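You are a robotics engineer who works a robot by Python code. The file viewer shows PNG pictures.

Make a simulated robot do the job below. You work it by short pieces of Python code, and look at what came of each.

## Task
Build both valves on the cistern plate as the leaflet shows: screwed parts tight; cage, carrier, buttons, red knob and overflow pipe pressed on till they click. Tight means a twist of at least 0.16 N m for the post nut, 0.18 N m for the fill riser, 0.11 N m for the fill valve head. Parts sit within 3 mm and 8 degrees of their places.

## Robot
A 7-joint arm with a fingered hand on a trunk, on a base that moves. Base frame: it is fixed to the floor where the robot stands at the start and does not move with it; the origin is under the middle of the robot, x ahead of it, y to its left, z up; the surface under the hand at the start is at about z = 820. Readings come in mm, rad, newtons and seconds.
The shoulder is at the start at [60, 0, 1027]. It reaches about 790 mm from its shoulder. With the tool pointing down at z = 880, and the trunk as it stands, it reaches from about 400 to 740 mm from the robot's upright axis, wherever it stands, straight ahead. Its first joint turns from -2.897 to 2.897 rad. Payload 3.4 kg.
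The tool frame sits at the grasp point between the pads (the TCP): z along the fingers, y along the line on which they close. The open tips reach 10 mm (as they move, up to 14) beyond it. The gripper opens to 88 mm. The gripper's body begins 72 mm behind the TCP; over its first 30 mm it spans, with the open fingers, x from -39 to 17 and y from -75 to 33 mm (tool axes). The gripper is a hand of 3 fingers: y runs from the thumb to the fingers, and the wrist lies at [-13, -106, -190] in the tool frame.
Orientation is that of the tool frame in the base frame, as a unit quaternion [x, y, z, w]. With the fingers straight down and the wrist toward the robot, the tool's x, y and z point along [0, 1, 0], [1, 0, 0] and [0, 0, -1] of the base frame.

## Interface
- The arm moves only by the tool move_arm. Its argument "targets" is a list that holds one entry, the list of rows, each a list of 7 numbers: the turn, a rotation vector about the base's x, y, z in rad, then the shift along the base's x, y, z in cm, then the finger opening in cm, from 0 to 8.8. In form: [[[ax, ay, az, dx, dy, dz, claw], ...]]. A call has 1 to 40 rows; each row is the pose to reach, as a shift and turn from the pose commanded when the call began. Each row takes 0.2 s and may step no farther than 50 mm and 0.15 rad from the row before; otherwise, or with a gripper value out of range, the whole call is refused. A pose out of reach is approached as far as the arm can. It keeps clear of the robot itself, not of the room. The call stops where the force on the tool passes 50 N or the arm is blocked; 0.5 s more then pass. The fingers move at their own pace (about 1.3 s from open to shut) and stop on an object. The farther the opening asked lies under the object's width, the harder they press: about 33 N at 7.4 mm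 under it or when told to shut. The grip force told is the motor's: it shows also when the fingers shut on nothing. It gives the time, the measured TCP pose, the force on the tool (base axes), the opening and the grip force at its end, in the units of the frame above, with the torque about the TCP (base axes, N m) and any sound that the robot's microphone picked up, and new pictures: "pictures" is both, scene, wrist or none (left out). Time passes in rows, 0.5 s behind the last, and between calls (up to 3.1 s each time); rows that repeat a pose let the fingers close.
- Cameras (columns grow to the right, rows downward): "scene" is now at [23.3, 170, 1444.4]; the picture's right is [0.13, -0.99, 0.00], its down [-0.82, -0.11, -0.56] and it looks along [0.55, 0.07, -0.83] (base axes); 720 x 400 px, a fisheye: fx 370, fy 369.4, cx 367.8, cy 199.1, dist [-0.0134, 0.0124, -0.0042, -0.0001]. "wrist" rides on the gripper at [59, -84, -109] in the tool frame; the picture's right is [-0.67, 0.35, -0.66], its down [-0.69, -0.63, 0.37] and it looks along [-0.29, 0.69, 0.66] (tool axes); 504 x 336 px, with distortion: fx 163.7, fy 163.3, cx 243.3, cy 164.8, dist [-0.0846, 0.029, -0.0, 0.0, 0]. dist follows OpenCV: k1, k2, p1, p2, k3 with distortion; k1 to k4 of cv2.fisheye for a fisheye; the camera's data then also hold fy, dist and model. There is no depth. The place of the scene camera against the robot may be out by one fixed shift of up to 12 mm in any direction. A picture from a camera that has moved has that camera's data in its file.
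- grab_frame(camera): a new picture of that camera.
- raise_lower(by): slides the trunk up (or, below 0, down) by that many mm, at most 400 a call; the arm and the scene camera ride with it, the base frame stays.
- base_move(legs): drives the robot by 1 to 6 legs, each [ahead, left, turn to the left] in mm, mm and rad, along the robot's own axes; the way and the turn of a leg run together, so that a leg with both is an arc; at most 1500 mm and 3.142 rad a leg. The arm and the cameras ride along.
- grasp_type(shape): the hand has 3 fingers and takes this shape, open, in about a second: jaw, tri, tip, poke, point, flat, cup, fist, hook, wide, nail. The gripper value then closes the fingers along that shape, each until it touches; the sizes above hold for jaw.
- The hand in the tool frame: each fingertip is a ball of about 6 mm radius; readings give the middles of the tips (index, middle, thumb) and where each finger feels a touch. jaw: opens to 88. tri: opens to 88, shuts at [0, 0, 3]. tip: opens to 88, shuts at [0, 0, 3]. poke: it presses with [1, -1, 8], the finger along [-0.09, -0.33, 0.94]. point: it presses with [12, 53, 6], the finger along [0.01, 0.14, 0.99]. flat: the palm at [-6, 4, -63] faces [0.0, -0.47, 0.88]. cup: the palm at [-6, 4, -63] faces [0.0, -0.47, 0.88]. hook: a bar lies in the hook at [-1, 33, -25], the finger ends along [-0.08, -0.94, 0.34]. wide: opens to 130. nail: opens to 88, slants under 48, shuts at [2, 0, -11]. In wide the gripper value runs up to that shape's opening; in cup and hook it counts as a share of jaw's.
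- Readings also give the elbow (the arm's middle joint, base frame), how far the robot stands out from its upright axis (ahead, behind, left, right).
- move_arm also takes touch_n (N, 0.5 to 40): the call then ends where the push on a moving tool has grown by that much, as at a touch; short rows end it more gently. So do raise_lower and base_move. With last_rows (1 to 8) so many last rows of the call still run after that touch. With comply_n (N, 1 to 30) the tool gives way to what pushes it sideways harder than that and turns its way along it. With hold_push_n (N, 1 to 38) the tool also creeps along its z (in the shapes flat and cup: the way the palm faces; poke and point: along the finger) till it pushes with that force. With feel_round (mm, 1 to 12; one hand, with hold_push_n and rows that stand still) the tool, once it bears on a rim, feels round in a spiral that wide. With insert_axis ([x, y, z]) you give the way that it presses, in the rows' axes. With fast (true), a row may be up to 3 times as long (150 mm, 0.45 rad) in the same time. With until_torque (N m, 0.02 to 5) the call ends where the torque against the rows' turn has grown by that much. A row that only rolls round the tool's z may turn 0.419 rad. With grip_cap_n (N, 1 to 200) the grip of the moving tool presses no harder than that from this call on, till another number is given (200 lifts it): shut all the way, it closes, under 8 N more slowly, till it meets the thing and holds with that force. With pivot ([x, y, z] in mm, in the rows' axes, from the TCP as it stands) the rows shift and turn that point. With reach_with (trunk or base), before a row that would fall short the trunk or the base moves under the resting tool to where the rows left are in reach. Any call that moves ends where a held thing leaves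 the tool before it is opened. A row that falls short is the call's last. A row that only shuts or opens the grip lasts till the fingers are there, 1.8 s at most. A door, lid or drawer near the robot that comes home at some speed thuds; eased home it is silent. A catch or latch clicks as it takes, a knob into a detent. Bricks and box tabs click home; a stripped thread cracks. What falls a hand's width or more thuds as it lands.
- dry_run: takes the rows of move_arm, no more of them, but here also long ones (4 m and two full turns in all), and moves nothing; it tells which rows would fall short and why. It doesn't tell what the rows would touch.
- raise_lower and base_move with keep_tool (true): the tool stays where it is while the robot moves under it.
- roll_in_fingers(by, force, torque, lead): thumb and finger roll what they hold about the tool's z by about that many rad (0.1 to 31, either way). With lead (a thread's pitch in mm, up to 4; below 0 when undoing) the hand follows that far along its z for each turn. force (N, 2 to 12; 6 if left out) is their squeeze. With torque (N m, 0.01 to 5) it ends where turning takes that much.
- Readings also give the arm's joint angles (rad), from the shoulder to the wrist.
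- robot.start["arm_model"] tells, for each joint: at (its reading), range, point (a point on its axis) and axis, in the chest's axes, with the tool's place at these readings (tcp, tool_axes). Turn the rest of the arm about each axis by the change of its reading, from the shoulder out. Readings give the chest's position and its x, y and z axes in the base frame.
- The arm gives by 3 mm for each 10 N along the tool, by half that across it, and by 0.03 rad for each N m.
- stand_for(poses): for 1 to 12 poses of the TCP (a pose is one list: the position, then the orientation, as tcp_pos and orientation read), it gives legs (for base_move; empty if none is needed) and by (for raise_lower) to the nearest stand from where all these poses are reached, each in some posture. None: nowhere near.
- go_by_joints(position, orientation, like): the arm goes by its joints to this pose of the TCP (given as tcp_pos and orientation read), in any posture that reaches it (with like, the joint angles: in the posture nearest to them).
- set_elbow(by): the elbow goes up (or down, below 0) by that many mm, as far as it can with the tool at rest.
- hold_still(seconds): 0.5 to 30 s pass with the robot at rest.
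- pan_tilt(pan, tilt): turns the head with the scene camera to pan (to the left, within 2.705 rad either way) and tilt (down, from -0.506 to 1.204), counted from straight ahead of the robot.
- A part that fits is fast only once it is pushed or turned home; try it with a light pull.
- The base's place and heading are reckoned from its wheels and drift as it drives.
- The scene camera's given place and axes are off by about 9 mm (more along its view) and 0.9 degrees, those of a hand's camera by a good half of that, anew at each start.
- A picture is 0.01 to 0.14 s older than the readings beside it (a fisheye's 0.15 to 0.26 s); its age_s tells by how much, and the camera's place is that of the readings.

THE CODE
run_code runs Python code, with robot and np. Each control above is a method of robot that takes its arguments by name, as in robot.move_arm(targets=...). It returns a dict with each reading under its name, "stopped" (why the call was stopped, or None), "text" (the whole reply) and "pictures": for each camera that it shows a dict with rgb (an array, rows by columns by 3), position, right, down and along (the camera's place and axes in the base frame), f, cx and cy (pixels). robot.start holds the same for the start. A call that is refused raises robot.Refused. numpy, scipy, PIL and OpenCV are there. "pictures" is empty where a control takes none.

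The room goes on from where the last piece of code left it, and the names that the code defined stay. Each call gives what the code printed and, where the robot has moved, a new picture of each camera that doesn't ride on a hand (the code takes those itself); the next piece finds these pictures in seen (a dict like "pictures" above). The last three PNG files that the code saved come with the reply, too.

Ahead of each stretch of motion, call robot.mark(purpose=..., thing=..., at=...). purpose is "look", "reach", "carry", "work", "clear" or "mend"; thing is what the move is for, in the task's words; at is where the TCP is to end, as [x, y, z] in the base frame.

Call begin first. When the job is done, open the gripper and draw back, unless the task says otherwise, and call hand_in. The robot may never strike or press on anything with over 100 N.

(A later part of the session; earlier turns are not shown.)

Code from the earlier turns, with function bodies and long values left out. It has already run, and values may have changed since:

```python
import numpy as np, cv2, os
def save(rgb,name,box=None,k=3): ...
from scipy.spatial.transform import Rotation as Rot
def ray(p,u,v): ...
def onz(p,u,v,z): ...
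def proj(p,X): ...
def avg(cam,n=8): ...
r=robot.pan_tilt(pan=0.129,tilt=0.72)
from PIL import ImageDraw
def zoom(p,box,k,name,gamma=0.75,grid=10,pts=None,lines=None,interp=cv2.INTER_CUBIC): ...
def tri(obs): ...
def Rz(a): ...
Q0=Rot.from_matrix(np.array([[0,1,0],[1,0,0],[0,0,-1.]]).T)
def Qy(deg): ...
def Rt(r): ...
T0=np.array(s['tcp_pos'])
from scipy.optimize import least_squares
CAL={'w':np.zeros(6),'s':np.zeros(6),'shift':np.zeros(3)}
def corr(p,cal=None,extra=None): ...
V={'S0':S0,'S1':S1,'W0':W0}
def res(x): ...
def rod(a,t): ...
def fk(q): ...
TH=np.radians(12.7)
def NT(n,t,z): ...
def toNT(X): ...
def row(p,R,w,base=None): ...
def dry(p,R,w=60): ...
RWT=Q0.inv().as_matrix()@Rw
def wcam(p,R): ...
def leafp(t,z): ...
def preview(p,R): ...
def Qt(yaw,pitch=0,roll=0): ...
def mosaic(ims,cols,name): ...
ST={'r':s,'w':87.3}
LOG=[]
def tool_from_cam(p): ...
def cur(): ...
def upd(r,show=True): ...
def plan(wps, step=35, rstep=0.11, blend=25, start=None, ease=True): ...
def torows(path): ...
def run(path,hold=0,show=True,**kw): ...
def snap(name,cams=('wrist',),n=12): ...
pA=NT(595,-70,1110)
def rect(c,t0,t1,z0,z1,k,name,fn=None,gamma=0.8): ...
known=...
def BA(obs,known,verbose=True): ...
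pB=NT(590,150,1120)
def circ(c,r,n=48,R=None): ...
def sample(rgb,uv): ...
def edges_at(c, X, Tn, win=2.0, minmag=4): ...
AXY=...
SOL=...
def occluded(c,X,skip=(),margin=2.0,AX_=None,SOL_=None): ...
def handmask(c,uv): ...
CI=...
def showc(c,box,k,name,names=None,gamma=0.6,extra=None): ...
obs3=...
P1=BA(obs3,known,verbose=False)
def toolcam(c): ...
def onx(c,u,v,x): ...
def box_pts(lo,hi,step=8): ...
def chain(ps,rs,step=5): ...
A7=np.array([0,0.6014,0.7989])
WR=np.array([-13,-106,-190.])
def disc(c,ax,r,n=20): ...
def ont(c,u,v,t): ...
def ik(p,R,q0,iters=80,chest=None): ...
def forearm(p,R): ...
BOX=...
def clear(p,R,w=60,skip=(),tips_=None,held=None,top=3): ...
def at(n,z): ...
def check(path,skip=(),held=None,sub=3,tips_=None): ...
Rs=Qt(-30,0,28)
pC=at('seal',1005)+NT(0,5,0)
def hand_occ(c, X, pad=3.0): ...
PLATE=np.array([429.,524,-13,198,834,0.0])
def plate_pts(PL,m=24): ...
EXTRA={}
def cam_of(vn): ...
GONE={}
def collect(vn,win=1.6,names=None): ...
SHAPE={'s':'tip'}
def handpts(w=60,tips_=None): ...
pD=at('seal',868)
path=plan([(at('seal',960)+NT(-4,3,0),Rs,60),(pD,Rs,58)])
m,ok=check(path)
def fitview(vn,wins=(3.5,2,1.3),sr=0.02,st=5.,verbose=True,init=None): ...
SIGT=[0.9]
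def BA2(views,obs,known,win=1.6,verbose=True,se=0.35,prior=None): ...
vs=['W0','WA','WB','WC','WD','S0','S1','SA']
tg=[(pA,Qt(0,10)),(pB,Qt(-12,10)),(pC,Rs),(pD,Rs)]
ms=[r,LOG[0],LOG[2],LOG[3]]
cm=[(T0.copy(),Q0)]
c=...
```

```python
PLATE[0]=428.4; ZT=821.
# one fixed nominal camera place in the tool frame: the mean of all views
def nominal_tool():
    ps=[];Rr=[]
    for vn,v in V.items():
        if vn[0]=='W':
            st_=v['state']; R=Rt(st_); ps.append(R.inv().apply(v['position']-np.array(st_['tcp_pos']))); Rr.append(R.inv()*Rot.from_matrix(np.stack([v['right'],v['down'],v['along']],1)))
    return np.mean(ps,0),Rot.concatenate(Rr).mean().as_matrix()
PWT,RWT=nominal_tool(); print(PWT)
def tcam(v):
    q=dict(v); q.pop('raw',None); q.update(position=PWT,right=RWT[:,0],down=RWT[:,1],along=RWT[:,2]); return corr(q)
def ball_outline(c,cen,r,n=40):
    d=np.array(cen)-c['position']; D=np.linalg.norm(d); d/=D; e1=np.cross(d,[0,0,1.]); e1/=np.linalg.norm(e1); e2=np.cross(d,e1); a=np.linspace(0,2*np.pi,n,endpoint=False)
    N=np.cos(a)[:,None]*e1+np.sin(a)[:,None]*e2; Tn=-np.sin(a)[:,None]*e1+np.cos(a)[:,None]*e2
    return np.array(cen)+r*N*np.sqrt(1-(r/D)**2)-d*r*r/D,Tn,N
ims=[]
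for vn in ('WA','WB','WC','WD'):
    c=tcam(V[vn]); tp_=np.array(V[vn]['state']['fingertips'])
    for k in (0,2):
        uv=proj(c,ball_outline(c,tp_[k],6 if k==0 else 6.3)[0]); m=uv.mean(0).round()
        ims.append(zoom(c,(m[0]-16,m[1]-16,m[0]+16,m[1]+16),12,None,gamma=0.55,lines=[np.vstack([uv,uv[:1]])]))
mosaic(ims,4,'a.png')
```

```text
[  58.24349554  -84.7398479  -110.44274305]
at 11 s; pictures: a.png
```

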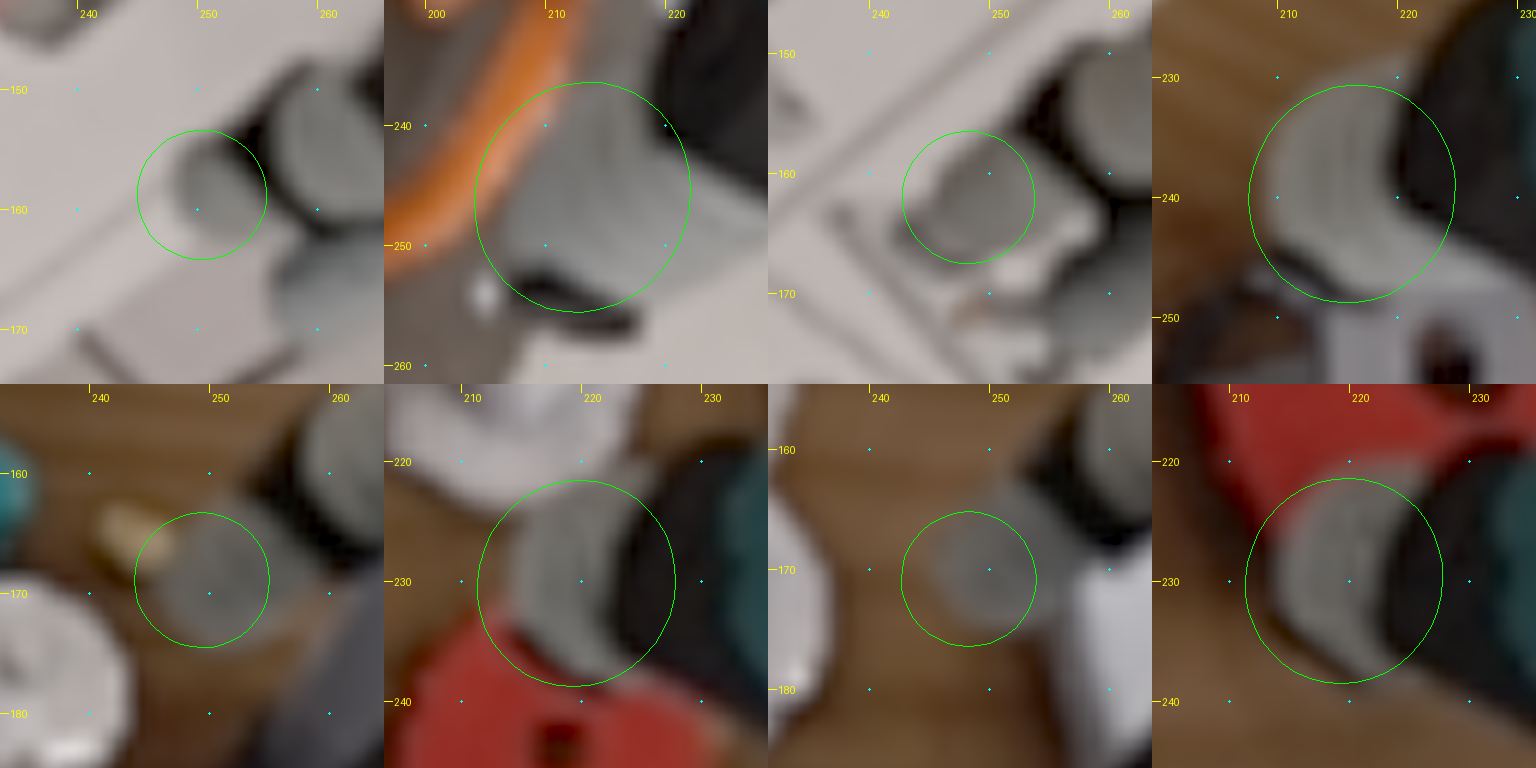

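```python
def seen_pose(vn):
    c=cam_of(vn); t=tcam(V[vn]); Mc=np.stack([c['right'],c['down'],c['along']],1); Mt=np.stack([t['right'],t['down'],t['along']],1)
    R=Rot.from_matrix(Mc@Mt.T); return c['position']-R.apply(t['position']),R
EST={'p':None,'R':None}
def cur(): return EST['p'].copy(),EST['R']
def readpose(): return np.array(ST['r']['tcp_pos'],float),Rot.from_quat(ST['r']['orientation'])
def ypr(R):
    e=(R*Q0.inv()).as_euler('ZYX',degrees=True); return (e-[np.degrees(TH),0,0]).round(2)
def upd(r,show=True):
    ST['r']=r; LOG.append({k:v for k,v in r.items() if k!='pictures'})
    if show:
        p,R=readpose()
        print('t',r['clock'],'stop:',r['stopped'],'| tcp',p,'ypr',ypr(R),'F',r['ft_force'],'T',r['wrist_torque'],'w',r['width'],'g',r['grasp_force'])
        known=('clock','tcp_pos','orientation','ft_force','wrist_torque','width','grasp_force','shape','fingertips','joint angles','elbow','trunk travel','robot x','stands out','chest','head pan')
        for l in r['text'].split('\n'):
            if not l.startswith(known): print('   >',l)
        print('   q',r['joint angles'],'chest z',r['chest position'][2],'tips',r['fingertips'])
    return r
def run(path,hold=0,show=True,**kw):
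    rows=torows(path); rows+= [rows[-1]]*hold
    r=robot.move_arm(targets=[rows],**kw); ST['w']=path[-1][2]; upd(r,show)
    if r['stopped'] or any(k in kw for k in('hold_push_n','comply_n')): EST['p'],EST['R']=readpose()
    else:
        EST['p'],EST['R']=np.array(path[-1][0],float),path[-1][1]
        if show: print('   read-est',(readpose()[0]-EST['p']).round(1),(readpose()[1]*EST['R'].inv()).as_rotvec().round(4))
    return r
def grip(w,cap=None,hold=1,**kw):
    p,R=cur()
    if cap: kw['grip_cap_n']=cap
    return run([(p,R,w)],hold=hold,**kw)
NOWGONE=set()
def look(name,scene=False,adopt=True,wins=(3,1.8,1.3)):
    snap(name,('wrist','scene') if scene else ('wrist',)); vn='W'+name; GONE[vn]=set(NOWGONE); GONE['S'+name]=set(NOWGONE); V[vn]['est']=cur()
    fitview(vn,wins=wins,sr=0.003,st=1.5); p,R=seen_pose(vn)
    print('  seen',p.round(1),ypr(R),'seen-est',(p-EST['p']).round(2),(R*EST['R'].inv()).as_rotvec().round(4),'seen-read',(p-readpose()[0]).round(1))
    if adopt: EST['p'],EST['R']=p,R
    return cam_of(vn)
EST['p'],EST['R']=seen_pose('WD'); print(EST['p'],ypr(EST['R']))
def tcp_for(X,R,off=(0,-0.5,3.0)): return np.array(X,float)-R.apply(off)
pg=tcp_for(at('seal',832.0),Rs); print(pg)
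path=plan([(pg,Rs,56)],step=14)
m,ok=check(path,skip=('table',))
if m>1.5 and ok:
    run(path); grip(34,cap=14)
    NOWGONE.add('seal'); c=look('E',adopt=False); showc(c,(190,150,270,240),14,'a.png',names=['seal'])
```

```text
[389.86804223 335.5248506  867.49851964] [-29.99  -0.3   27.96]
[388.08614005 335.46119641 834.64884278]
rows 4 D 335 336 [('seal', (4.9, 3)), ('wtube', (11.7, 3)), ('plate', (18.4, 3)), ('seat', (26.8, 3)), ('post', (28.1, 0))] | every row is in reach
t 12.4 stop: None | tcp [388.1 335.  834.7] ypr [-30.16   0.2   27.7 ] F [0.7, -0.4, 0.3] T [0.03, -0.03, -0.01] w 57.2 g 0.0
   > joints allow a turn about the tool's z of: [2.793, -0.698]
   q [-0.599, 0.485, 0.367, 2.14, -1.829, 0.609, 2.997] chest z 1026.5 tips [[0.2, 34.5, 3.7], [-7.3, -2.8, -39.6], [-0.6, -33.8, 2.1]]
   read-est [ 0.  -0.5  0.1] [-0.0039  0.0049 -0.0028]
t 13.7 stop: None | tcp [388.  334.9 834.5] ypr [-30.12   0.36  27.68] F [-0.2, 0.2, -0.7] T [-0.03, 0.0, 0.02] w 37.1 g 13.5
   > mean force: [0.16, 0.18, -0.28]
   > touch: [[0.5, 20.8, 2.6], -, [-0.1, -21.4, 2.7]]
   > joints allow a turn about the tool's z of: [2.793, -0.698]
   q [-0.599, 0.485, 0.367, 2.14, -1.831, 0.609, 2.997] chest z 1026.5 tips [[1.2, 24.0, 3.2], [-6.8, -2.7, -44.7], [0.4, -23.2, 2.0]]
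   read-est [-0.1 -0.6 -0.1] [-0.0035  0.0076 -0.0021]
WE n 225 [('blue_i', 26), ('blue_o', 26), ('purple_i', 12), ('purple_o', 14), ('cage_i', 5), ('cage_o', 12), ('washer_i', 10), ('washer_o', 19), ('riser_i', 13), ('ovf_i', 10), ('wtube_i', 8), ('wtube_f', 16), ('carrier_o', 35), ('head_o', 9), ('knob_o', 10)] mad 0.21 
  rot [ 0.0011  0.0004 -0.001 ] [0.0006 0.0007 0.0009] tr [ 0.12  0.3  -1.07] [0.16 0.22 0.17]
  seen [388.5 335.8 834.9] [-30.08   0.12  27.61] seen-est [0.41 0.29 0.24] [-0.0059  0.0041 -0.0014] seen-read [0.5 0.9 0.4]
at 14 s; pictures: scene, a.png
```

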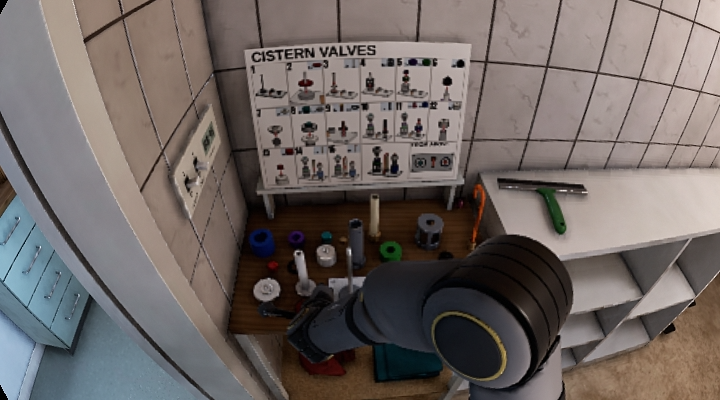

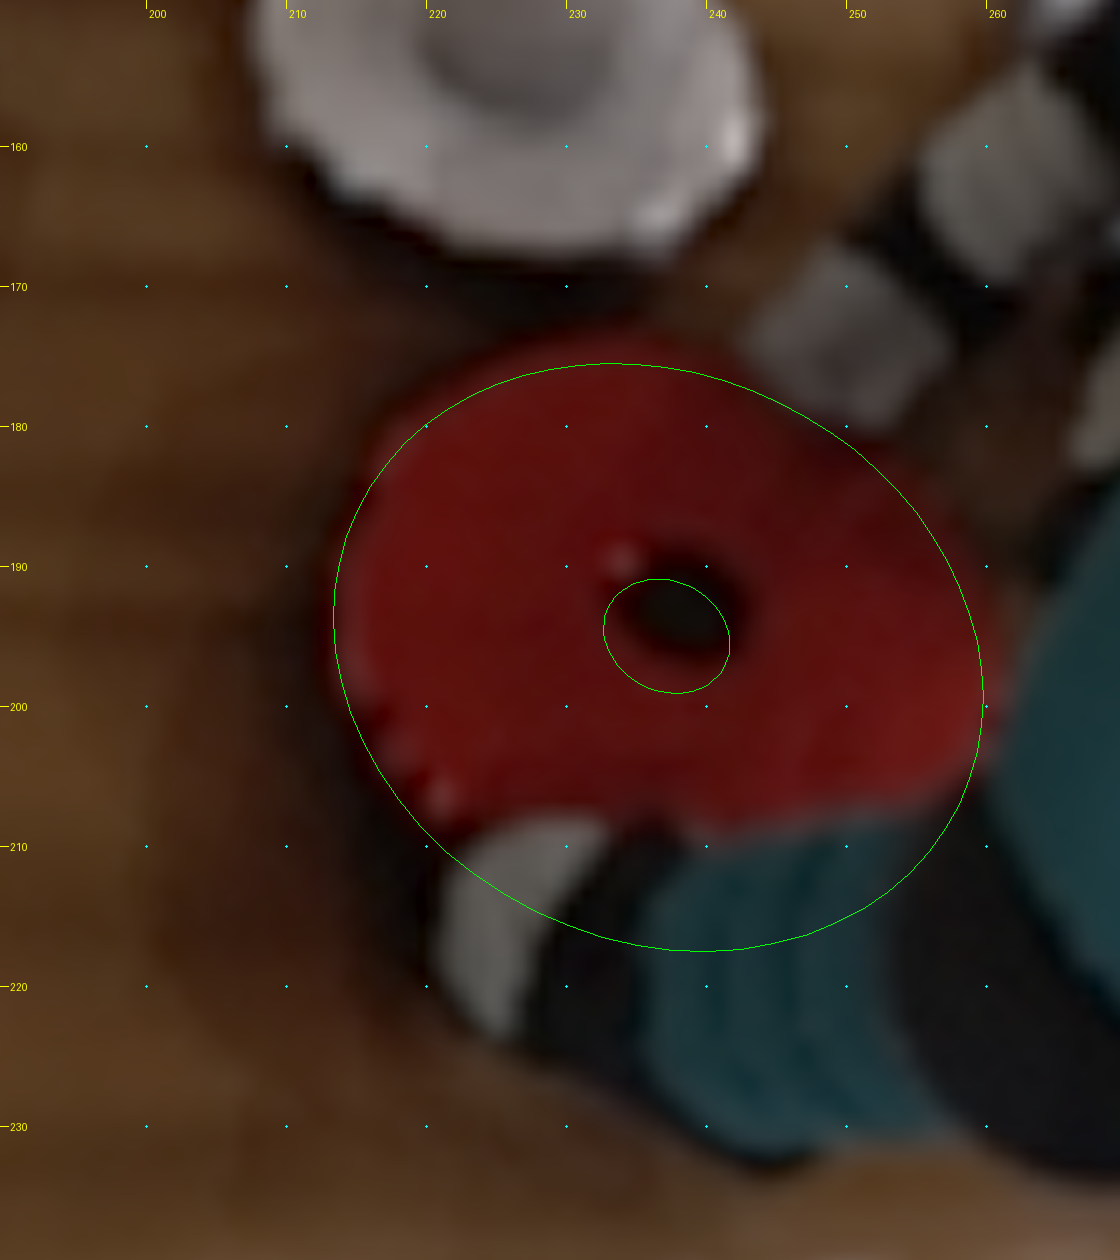

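```python
def body_edges(c,feats,cen,R):
    # feats: ('rim',z,r,mode) mode all|far|near ; ('side',z0,z1,r). Returns 3D points, tangents, feature ids, in the frame of c
    Xs=[];Ts=[];ids=[]; ax=R.apply([0,0,1.])
    for k,f in enumerate(feats):
        if f[0]=='rim':
            _,z,r_,mode=f[:4]; m=f[4] if len(f)>4 else int(np.clip(r_*3,16,64)); a=np.linspace(0,2*np.pi,m,endpoint=False)
            N=R.apply(np.c_[np.cos(a),np.sin(a),0*a]); X=cen+ax*z+N*r_; Tn=R.apply(np.c_[-np.sin(a),np.cos(a),0*a])
        else:
            _,z0,z1,r_=f[:4]; m=max(4,int(abs(z1-z0)/2)); zz=np.linspace(z0,z1,m); d=c['position']-cen; d=d-ax*(d@ax); D=np.linalg.norm(d); d/=D; e=np.cross(ax,d); ca=r_/D; sa=np.sqrt(1-ca*ca)
            X=np.vstack([cen+ax*zz[:,None]+r_*(d*ca+sg*e*sa) for sg in(1,-1)]); Tn=np.tile(ax,(2*m,1))
        Xs.append(X);Ts.append(Tn);ids.append(np.full(len(X),k))
    return np.vstack(Xs),np.vstack(Ts),np.concatenate(ids)
def feat_ok(c,feats,cen,R,X,ids):
    ax=R.apply([0,0,1.]); N=X-cen; N=N-np.outer(N@ax,ax); N/=np.linalg.norm(N,axis=1)[:,None]; d=c['position']-X; d/=np.linalg.norm(d,axis=1)[:,None]; f_=(d*N).sum(1); ok=np.ones(len(X),bool)
    for k,f in enumerate(feats):
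        if f[0]=='rim' and f[3]=='far': ok&=~((ids==k)&(f_>0.03))
        if f[0]=='rim' and f[3]=='near': ok&=~((ids==k)&(f_<-0.03))
    return ok
def fitbody(cams,feats,cen0,R0_=None,sp=(2,2,2),stilt=0.05,sr=0.4,Rp=None,wins=(3,1.8,1.2),minmag=3,show=None,k=10,pad=2.0,maskfn=None,gamma=0.55):
    # cams: world cameras; prior on the centre has sigmas sp along the axes of Rp
    R0_=R0_ or Rot.identity(); Rp=Rp or Rot.identity(); cen0=np.array(cen0,float); nf=len(feats); x=np.zeros(5+nf)
    def un(x):
        F=[(f[:2]+(f[2]+x[5+i],)+f[3:]) if f[0]=='rim' else (f[:3]+(f[3]+x[5+i],)) for i,f in enumerate(feats)]
        F=[f+(int(np.clip(g[2]*3,16,64)),) if f[0]=='rim' and len(f)==4 else f for f,g in zip(F,feats)]
        return F,cen0+x[:3],R0_*Rot.from_rotvec([x[3],x[4],0])
    for win in wins:
        F,cen,R=un(x); D=[]
        for c in cams:
            X,Tn,ids=body_edges(c,F,cen,R); e,nr,mag,ok=edges_at(c,X,Tn,win,minmag); ok&=feat_ok(c,F,cen,R,X,ids)&~hand_occ2(c,X,pad)
            if maskfn: ok&=maskfn(c,X,ids,e)
            D.append((e[ok],nr[ok],ok))
        def f(x):
            F,cen,R=un(x); r=[((proj(c,body_edges(c,F,cen,R)[0][ok])-e)*nr).sum(1)/0.35 for c,(e,nr,ok) in zip(cams,D) if ok.any()]
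            return np.concatenate(r+[Rp.inv().apply(x[:3])/np.array(sp),x[3:5]/stilt,x[5:]/sr])
        so=least_squares(f,x,loss='soft_l1',x_scale='jac'); x=so.x
    sd=np.sqrt(np.diag(np.linalg.inv(so.jac.T@so.jac))); F,cen,R=un(x); ax=R.apply([0,0,1.])
    print('  fit n',[int(d[2].sum()) for d in D],'mad',np.median(np.abs(so.fun[:-(5+nf)])*.35).round(2),'cen',cen.round(2),sd[:3].round(2),'tilt deg(x,y)',np.degrees(ax[:2]).round(1),np.degrees(sd[3:5]).round(1),'dr',x[5:].round(2))
    if show:
        ims=[]
        for c,(e,nr,ok) in zip(cams,D):
            X,_,ids=body_edges(c,F,cen,R); uv=proj(c,X); lo=np.maximum(uv.min(0)-8,0); hi=np.minimum(uv.max(0)+8,c['rgb'].shape[1::-1]); kk=min(k*2,(1400/len(cams))/(hi-lo).max()) if len(cams)>1 else min(k*2,1000/(hi-lo).max())
            Ls=[]
            for i,f_ in enumerate(F):
                u=uv[ids==i]; Ls+= [np.vstack([u,u[:1]])] if f_[0]=='rim' else [u[:len(u)//2],u[len(u)//2:]]
            im=zoom(c,(*lo,*hi),kk,None,gamma=gamma,lines=Ls); d=ImageDraw.Draw(im); x0,y0=int(round(lo[0])),int(round(lo[1]))
            for u,v in e: X_,Y_=(u-x0+.5)*kk-.5,(v-y0+.5)*kk-.5; d.ellipse([X_-1.5,Y_-1.5,X_+1.5,Y_+1.5],fill=(255,255,0))
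            ims.append(im)
        mosaic(ims,len(ims),show)
    return cen,R
def hand_occ2(c,X,pad=2.0):
    c2=dict(c)
    if c['model']!='fisheye' and 'pose' in c: c2['state']=dict(c['state'],tcp_pos=c['pose'][0],orientation=c['pose'][1].as_quat())
    return hand_occ(c2,X,pad)
def camw(vn):
    c=cam_of(vn); c['pose']=seen_pose(vn); return c
F_seal=[('rim',0,21.7,'all'),('rim',0,4.3,'all')]
pE,RE=seen_pose('WE')
cen,Rb=fitbody([camw('WE')],F_seal,at('seal',833.6),sp=(2,2,0.5),stilt=0.05,show='a.png')
print('in tool',RE.inv().apply(cen-pE))
```

```text
fit n [47] mad 0.27 cen [389.95 336.3  833.78] [0.38 0.17 0.54] tilt deg(x,y) [1.9 0.6] [0.8 1. ] dr [0.6  0.27]
in tool [0.33688857 1.22637593 1.4199473 ]
at 14 s; pictures: a.png
```

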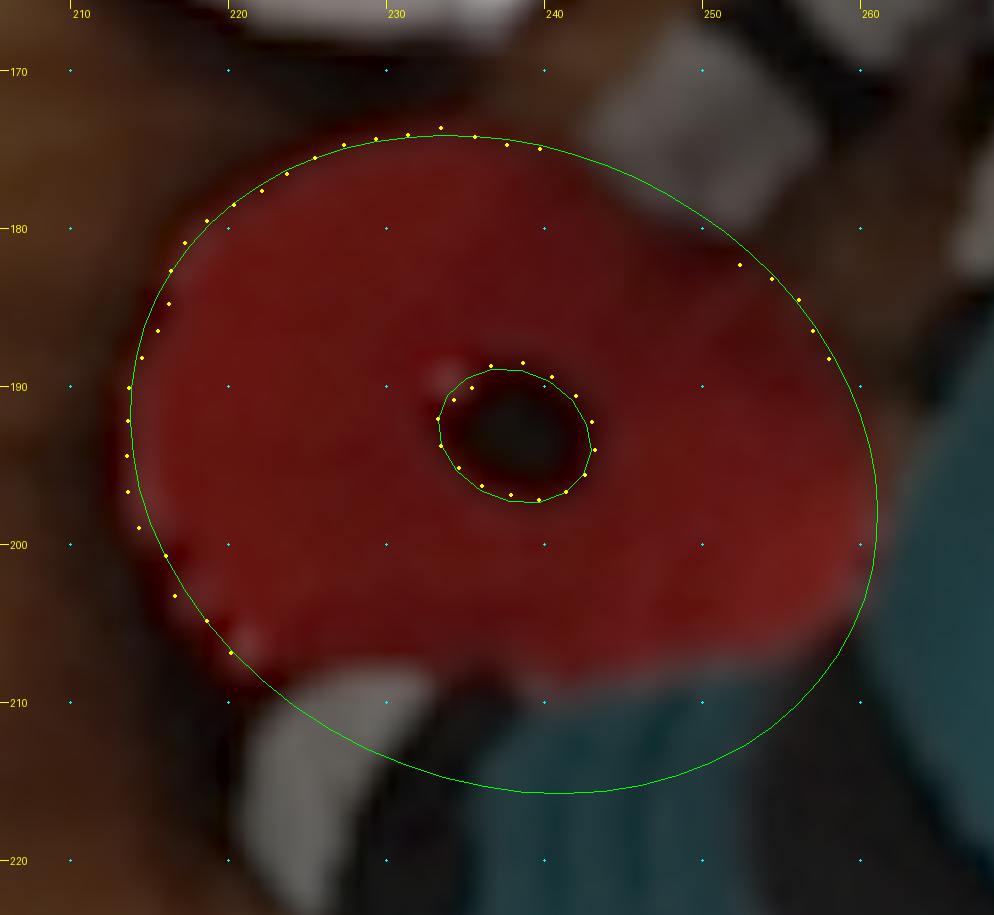

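```python
HELD={'p':RE.inv().apply(cen-pE),'R':RE.inv()}
ims=[]
for vn,k in (('WD',9),('WE',9),('W0',16),('S0',12)):
    c=cam_of(vn); Ls=[]
    for z in (982,970,960): uv=proj(c,circ(at('post',z),4,24)); Ls.append(np.vstack([uv,uv[:1]]))
    m=proj(c,at('post',965))[0].round(); hw=int(380/k)
    ims.append(zoom(c,(m[0]-hw,m[1]-hw,m[0]+hw,m[1]+hw),k,None,gamma=0.7,lines=Ls))
mosaic(ims,2,'a.png')
```

```text
at 14 s; pictures: a.png
```

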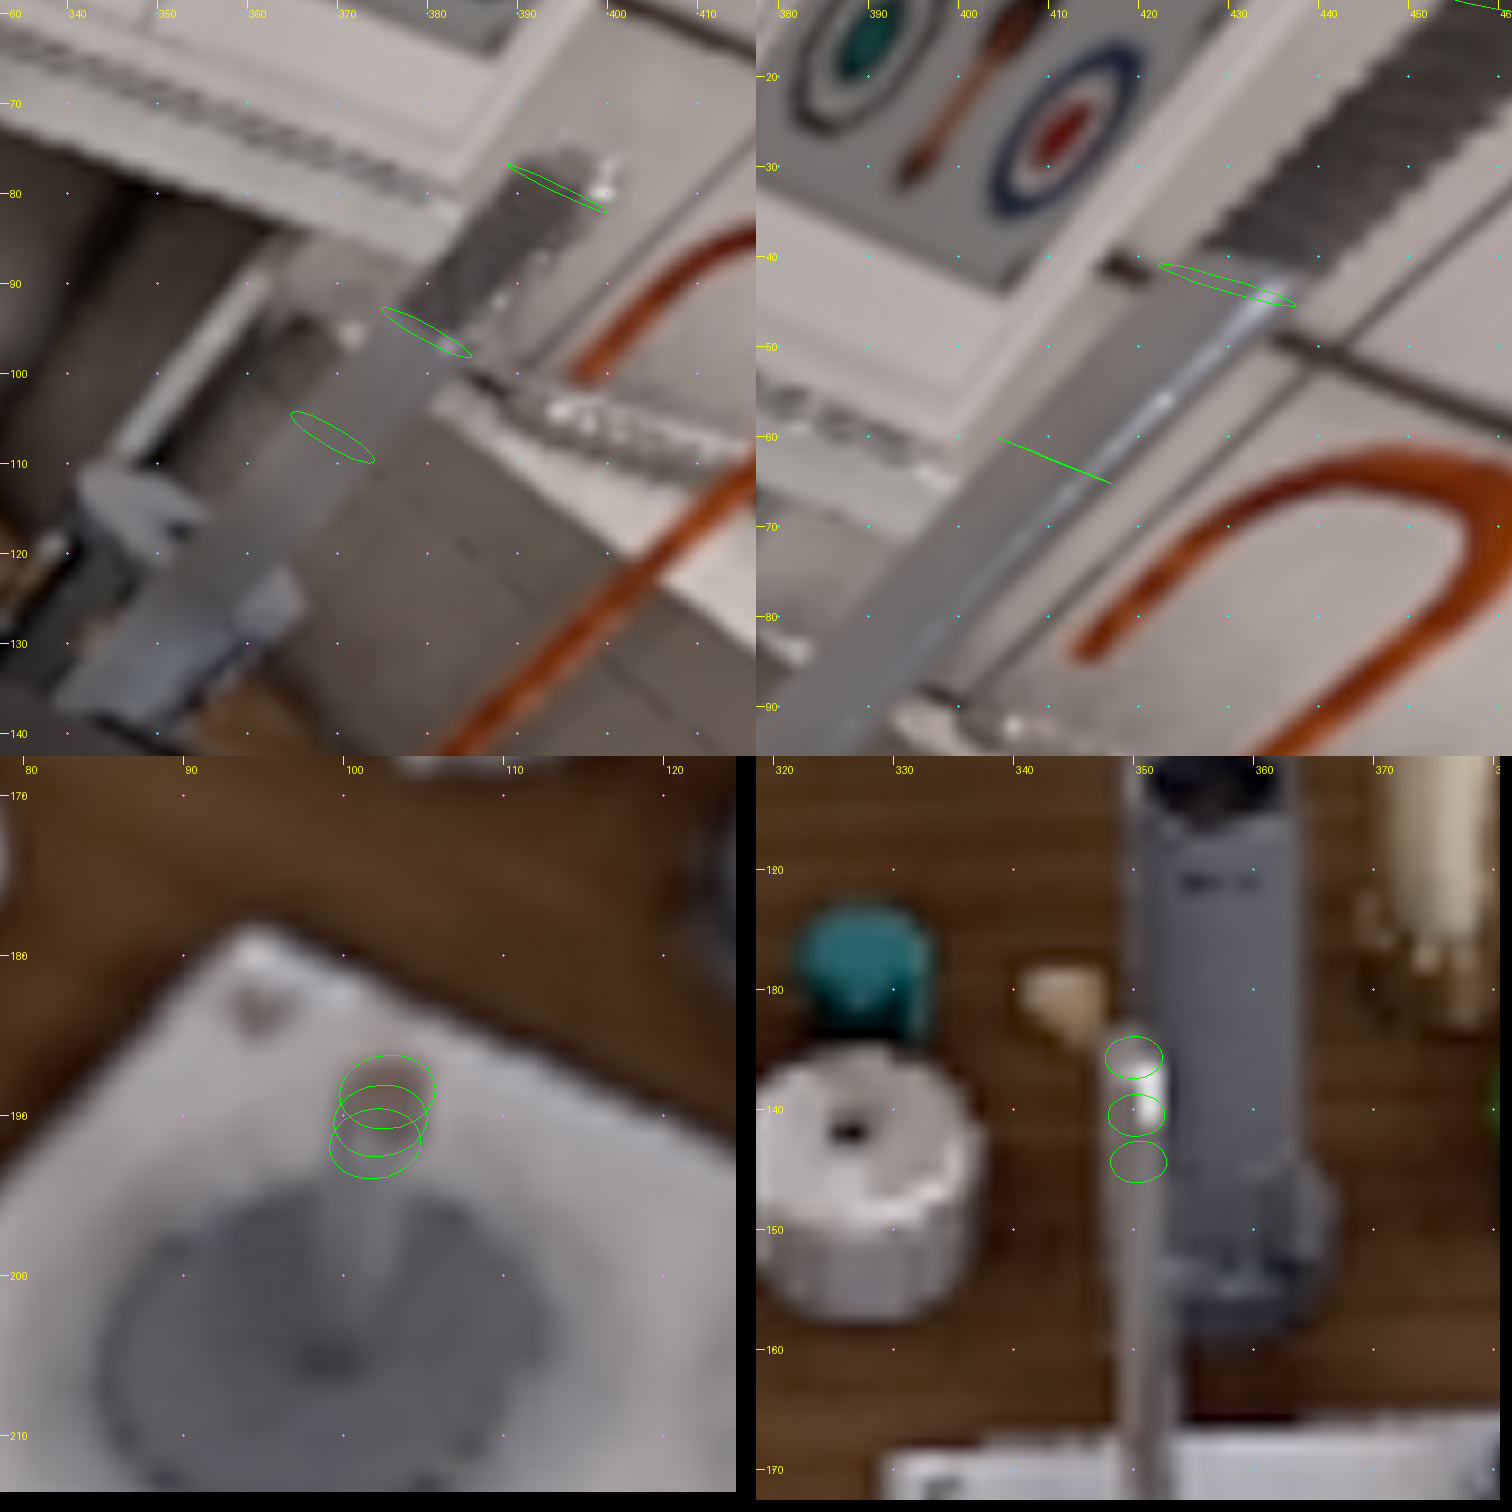

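```python
SOL['post']=[(4,834,984.5)]; SOL['seat']=[(25,832,842.3)]; BOX['plate']=([428,-15,ZT],[528.5,198.5,832.3]); BOX['table']=([414,-162,700],[800,402,ZT])
def held_pts(cs):
    o=[]
    for r_,z0,z1 in cs:
        for z in np.linspace(z0+1,z1-1,max(1,int((z1-z0)/8)+1)): o.append(np.c_[circ([0,0,z],max(r_-1,0.1),16),np.ones(16)])
    o=np.vstack(o); return np.c_[HELD['p']+HELD['R'].apply(o[:,:3]),o[:,3]]
def tcp_held(X,R): return np.array(X,float)-R.apply(HELD['p'])
def remove(n):
    NOWGONE.add(n); OLD[n]=(AXY[n].copy(),SOL.get(n))
OLD={}
_clear=clear
def clear(p,R,w=60,skip=(),**kw): return _clear(p,R,w,skip=tuple(skip)+tuple(NOWGONE),**kw)
EST['p'],EST['R']=pE,RE
Rp=Rz(np.radians(15))*RE
hp=held_pts([(22,-3,0)])
ph=tcp_held(at('post',996),Rp)
path=plan([(pE+[0,0,40],RE,34),(pE+[2,-6,150],Rz(np.radians(8))*RE,34),(ph+[-12,22,14],Rp,34),(ph,Rp,34)],blend=18,step=32)
m,ok=check(path,held=hp,skip=('table',),tips_=ST['r']['fingertips'])
print(clear(tcp_held(at('post',848),Rp),Rp,44,tips_=ST['r']['fingertips'],top=5), robot.dry_run(targets=[torows([(ph,Rp,34),(tcp_held(at('post',848),Rp),Rp,34)])])['text'][:200])
if m>5 and ok:
    robot.mark(purpose='carry',thing='red seal',at=list(tcp_held(at('post',848),Rp)))
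    run(path); c=look('F',scene=True); pF,RF=cur()
    cen,Rb=fitbody([camw('WF')],[('rim',0,22.2,'all'),('rim',0,4.5,'all')],pF+RF.apply(HELD['p']),RF*HELD['R'],sp=(1,0.3,1),Rp=RF,show='a.png')
    print('in tool',RF.inv().apply(cen-pF),'off post',cen-at('post',984))
    showc(c,(130,110,330,300),7,'b.png',extra=[proj(c,[at('post',842),at('post',984)])])
```

```text
rows 9 D 334 344 [('post', (15.3, 7)), ('wtube', (17.3, 0)), ('plate', (22.8, 0)), ('seat', (30.8, 0)), ('carrier', (45.0, 0))] | every row is in reach
([('seat', -1.5), ('plate', 8.5), ('post', 12.8), ('table', 19.8), ('osock', 21.2)], 307) every row is in reach
fingertips at the last pose, as now bent (base frame): [[455.0, 256.0, 847.0], [427.0, 228.0, 886.0], [407.0, 257.0, 848.0]]
t 17.1 stop: None | tcp [428.3 254.3 997.7] ypr [-15.27   0.05  27.74] F [-0.4, 0.1, 0.3] T [0.0, -0.03, -0.04] w 36.4 g 11.4
   > touch: [[0.5, 21.5, 2.6], -, [-0.6, -20.2, 1.4]]
   > joints allow a turn about the tool's z of: [0.0, 0.0]
   q [-0.353, -0.059, 0.188, 2.161, -0.047, 0.253, 0.794] chest z 1026.5 tips [[0.2, 25.2, 3.6], [-7.1, -1.2, -50.3], [0.4, -23.2, 2.0]]
   read-est [-3.1 -0.3  0.6] [ 0.0022 -0.0014 -0.0034]
WF n 275 [('blue_i', 19), ('blue_o', 19), ('purple_i', 10), ('purple_o', 11), ('chrome_i', 16), ('chrome_o', 10), ('washer_o', 6), ('teal_o', 7), ('riser_i', 8), ('ovf_i', 5), ('wtube_i', 10), ('wtube_f', 12), ('inlet_i', 13), ('seat_o', 24), ('carrier_o', 30), ('head_o', 14), ('knob_o', 8), ('plate', 53)] mad 0.18 
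  rot [-0.0019 -0.0002  0.0007] [0.0007 0.0013 0.0005] tr [ 0.31 -0.98 -0.3 ] [0.39 0.29 0.23]
  seen [429.8 254.8 998.2] [-15.13   0.01  27.71] seen-est [-1.56  0.22  1.12] [ 0.0018 -0.002  -0.0009] seen-read [1.5 0.5 0.5]
  fit n [48] mad 0.21 cen [431.06 255.93 996.21] [0.29 0.16 0.46] tilt deg(x,y) [-2.7  2.5] [1.  1.2] dr [-0.41 -1.23]
in tool [0.07622579 1.18165172 2.31295412] off post [-1.59471069  0.40452579 12.20744754]
at 17 s; pictures: scene, a.png, b.png
```

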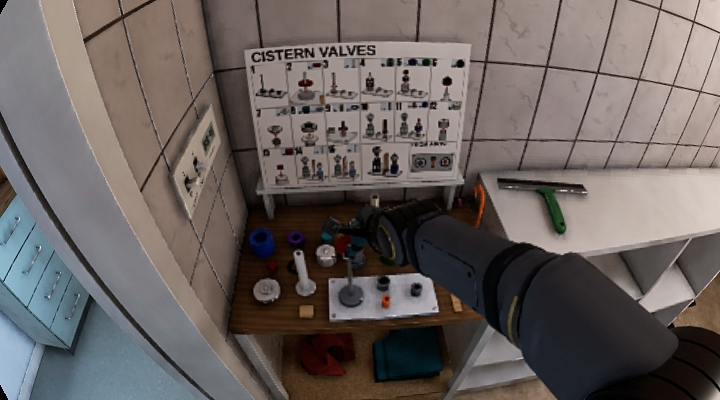

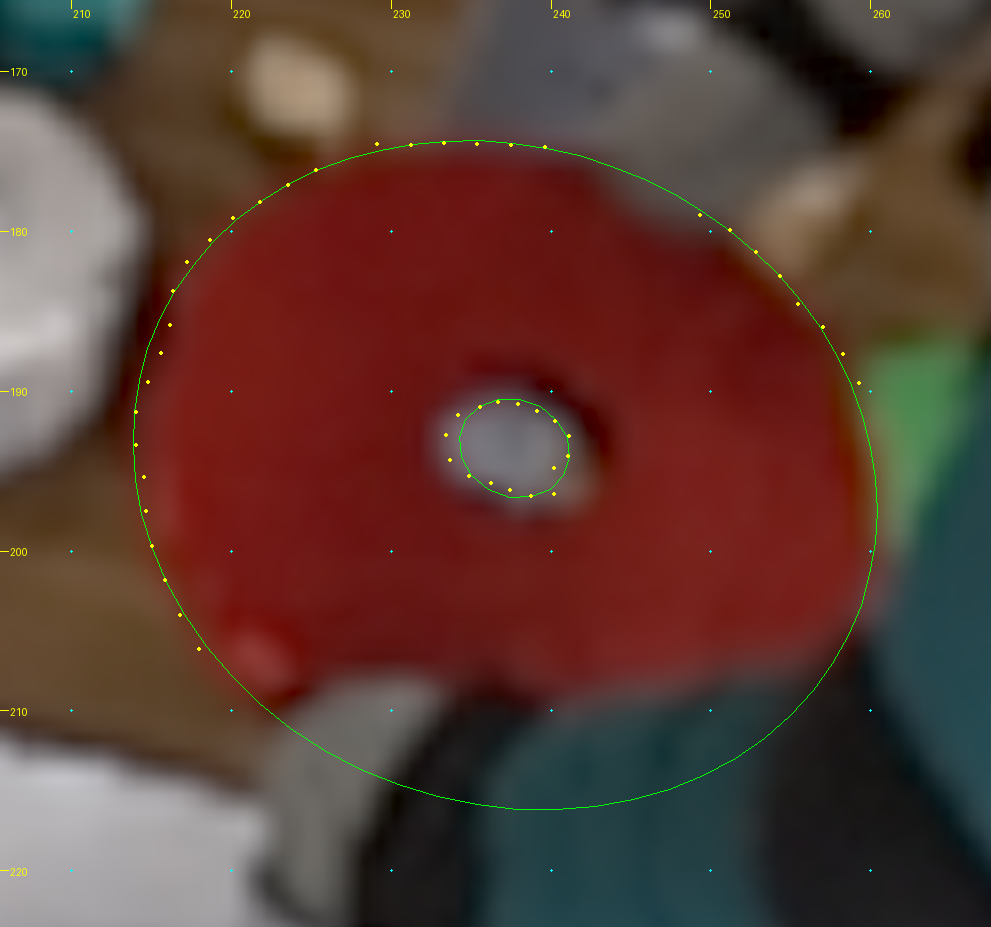

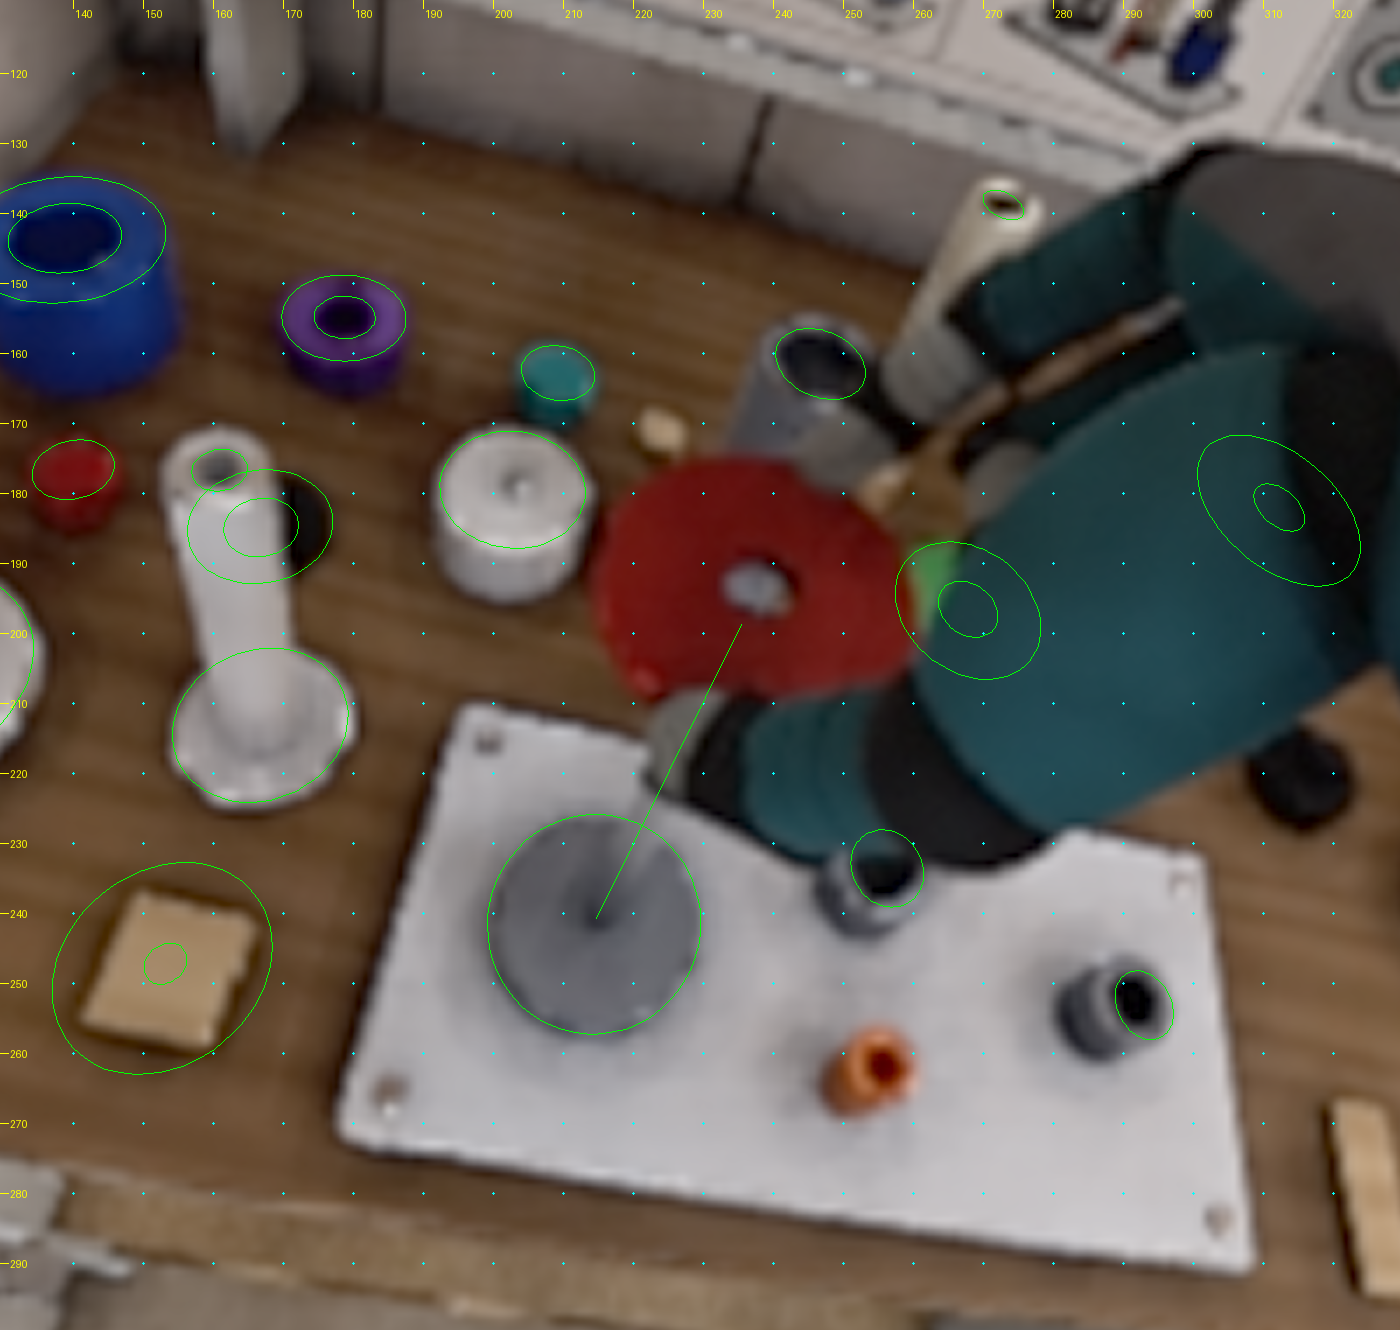

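```python
CI['inlet_i'][2]=6.0
print(pF+RF.apply(HELD['p'])-at('post',984))
Rp=RF
run(plan([(tcp_held(at('post',990),Rp),Rp,34)],step=5,ease=False))
c=look('G'); pG,RG=cur(); print('off',pG+RG.apply(HELD['p'])-at('post',984))
Ls=[proj(c,[at('post',842),at('post',984)])]+[proj(c,circ(at('post',984),3.8,24))]+[proj(c,circ(pG+RG.apply(HELD['p']),r_,48)) for r_ in(4.5,22.2)]
zoom(c,(195,165,270,260),13,'a.png',gamma=0.6,lines=Ls)
```

```text
[-1.55763579  0.21825116 13.11922259]
t 18.2 stop: None | tcp [431.  254.6 991. ] ypr [-15.27   0.05  27.74] F [0.3, -0.6, 0.6] T [0.0, 0.03, 0.0] w 36.3 g 13.1
   > touch: [[0.1, 21.8, 2.5], -, [0.3, -19.9, 1.9]]
   > joints allow a turn about the tool's z of: [0.0, 0.0]
   q [-0.347, -0.038, 0.194, 2.166, -0.066, 0.229, 0.812] chest z 1026.5 tips [[0.2, 25.2, 3.6], [-7.1, -1.2, -50.3], [0.4, -23.2, 2.0]]
   read-est [-0.4 -0.  -0.1] [ 0.0004  0.0007 -0.0026]
WG n 269 [('blue_i', 19), ('blue_o', 19), ('purple_i', 11), ('purple_o', 11), ('chrome_i', 11), ('chrome_o', 5), ('washer_o', 6), ('teal_o', 7), ('riser_i', 8), ('ovf_i', 5), ('wtube_i', 9), ('wtube_f', 13), ('osock_i', 6), ('inlet_i', 8), ('seat_o', 25), ('carrier_o', 31), ('head_o', 14), ('knob_o', 8), ('plate', 53)] mad 0.14 
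  rot [ 0.0024 -0.0017  0.001 ] [0.0007 0.0014 0.0006] tr [ 1.26 -0.78 -1.79] [0.39 0.28 0.22]
  seen [431.6 255.2 990.2] [-15.1   -0.    27.84] seen-est [ 0.23  0.62 -0.95] [ 0.0021 -0.0003  0.0005] seen-read [ 0.6  0.6 -0.8]
off [0.23410696 0.61925022 5.05584268]
at 18 s; pictures: scene, a.png
```

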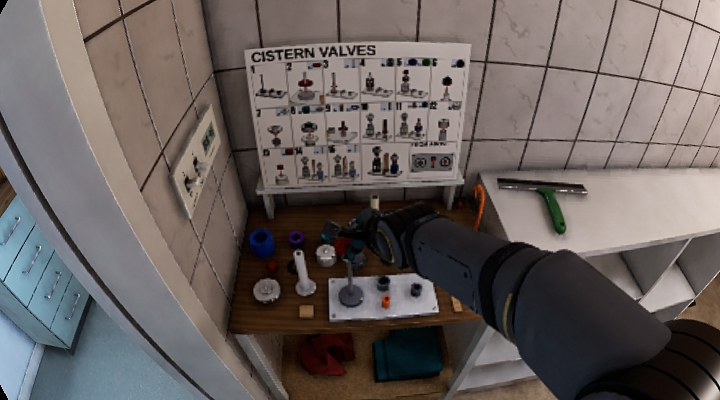

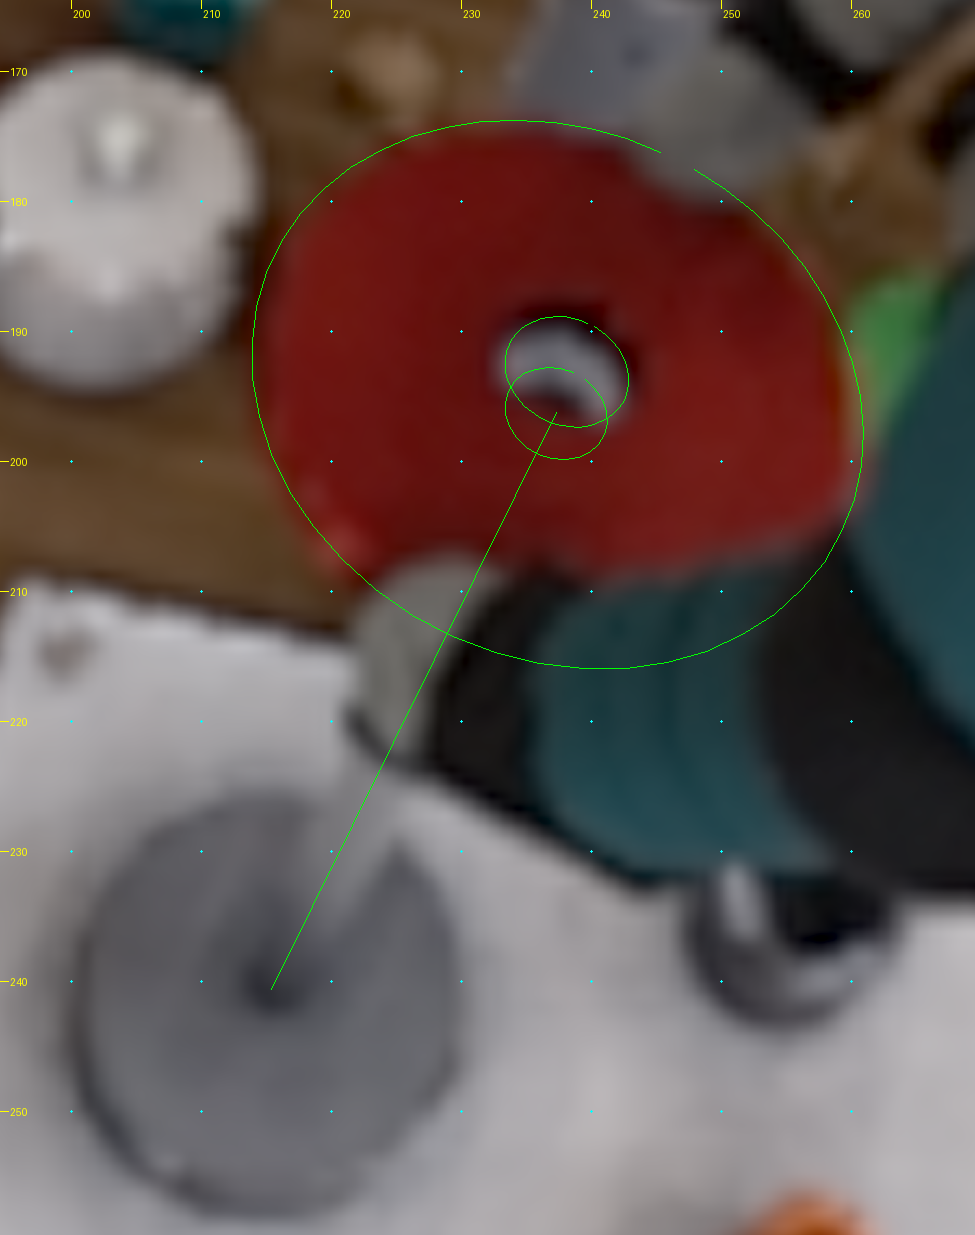

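```python
run(plan([(tcp_held(at('post',988.5)+[0,0.15,0],Rp),Rp,34),(tcp_held(at('post',974)+[0,0.15,0],Rp),Rp,34)],step=3,ease=False,blend=0),touch_n=3)
c=look('H',adopt=False); pG,RG=seen_pose('WH'); print('off',pG+RG.apply(HELD['p'])-at('post',984))
Ls=[proj(c,[at('post',842),at('post',984)])]+[proj(c,circ(at('post',984),3.8,24))]+[proj(c,circ(pG+RG.apply(HELD['p']),r_,48)) for r_ in(4.5,22.2)]
zoom(c,(195,165,270,260),11,'a.png',gamma=0.6,lines=Ls)
```

```text
t 20.3 stop: stopped in row 6: the force on the tool changed by as much as was asked; the commanded pose now lies on the row's line, as far along as the tool got | tcp [432.  254.7 976.7] ypr [-15.29  -0.03  27.82] F [-1.1, -0.5, 2.9] T [-0.02, 0.01, 0.01] w 34.9 g 11.2
   > touch: [[-0.1, 20.9, 4.6], -, [-0.6, -21.1, 2.0]]
   > joints allow a turn about the tool's z of: [0.0, 0.0]
   > stopped in row 6: the force on the tool changed by as much as was asked; the commanded pose now lies on the row's line, as far along as the tool got
   q [-0.344, -0.007, 0.199, 2.185, -0.108, 0.18, 0.85] chest z 1026.5 tips [[0.1, 24.6, 3.9], [-7.1, -1.2, -50.3], [-0.4, -25.4, 2.1]]
WH n 259 [('blue_i', 20), ('blue_o', 20), ('purple_i', 11), ('purple_o', 11), ('chrome_i', 5), ('washer_o', 6), ('teal_o', 7), ('riser_i', 11), ('ovf_i', 8), ('wtube_i', 11), ('wtube_f', 13), ('inlet_i', 6), ('seat_o', 21), ('carrier_o', 32), ('head_o', 16), ('knob_o', 8), ('plate', 53)] mad 0.14 
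  rot [ 0.0019 -0.0021 -0.0009] [0.0007 0.0012 0.0007] tr [ 1.04 -1.83 -1.18] [0.33 0.26 0.2 ]
  seen [432.3 254.8 975.8] [-15.05  -0.08  27.92] seen-est [ 0.3   0.14 -0.92] [ 0.0017 -0.001   0.0043] seen-read [ 0.3  0.1 -0.9]
off [ 0.90397041  0.22939626 -9.31959074]
at 20 s; pictures: scene, a.png
```

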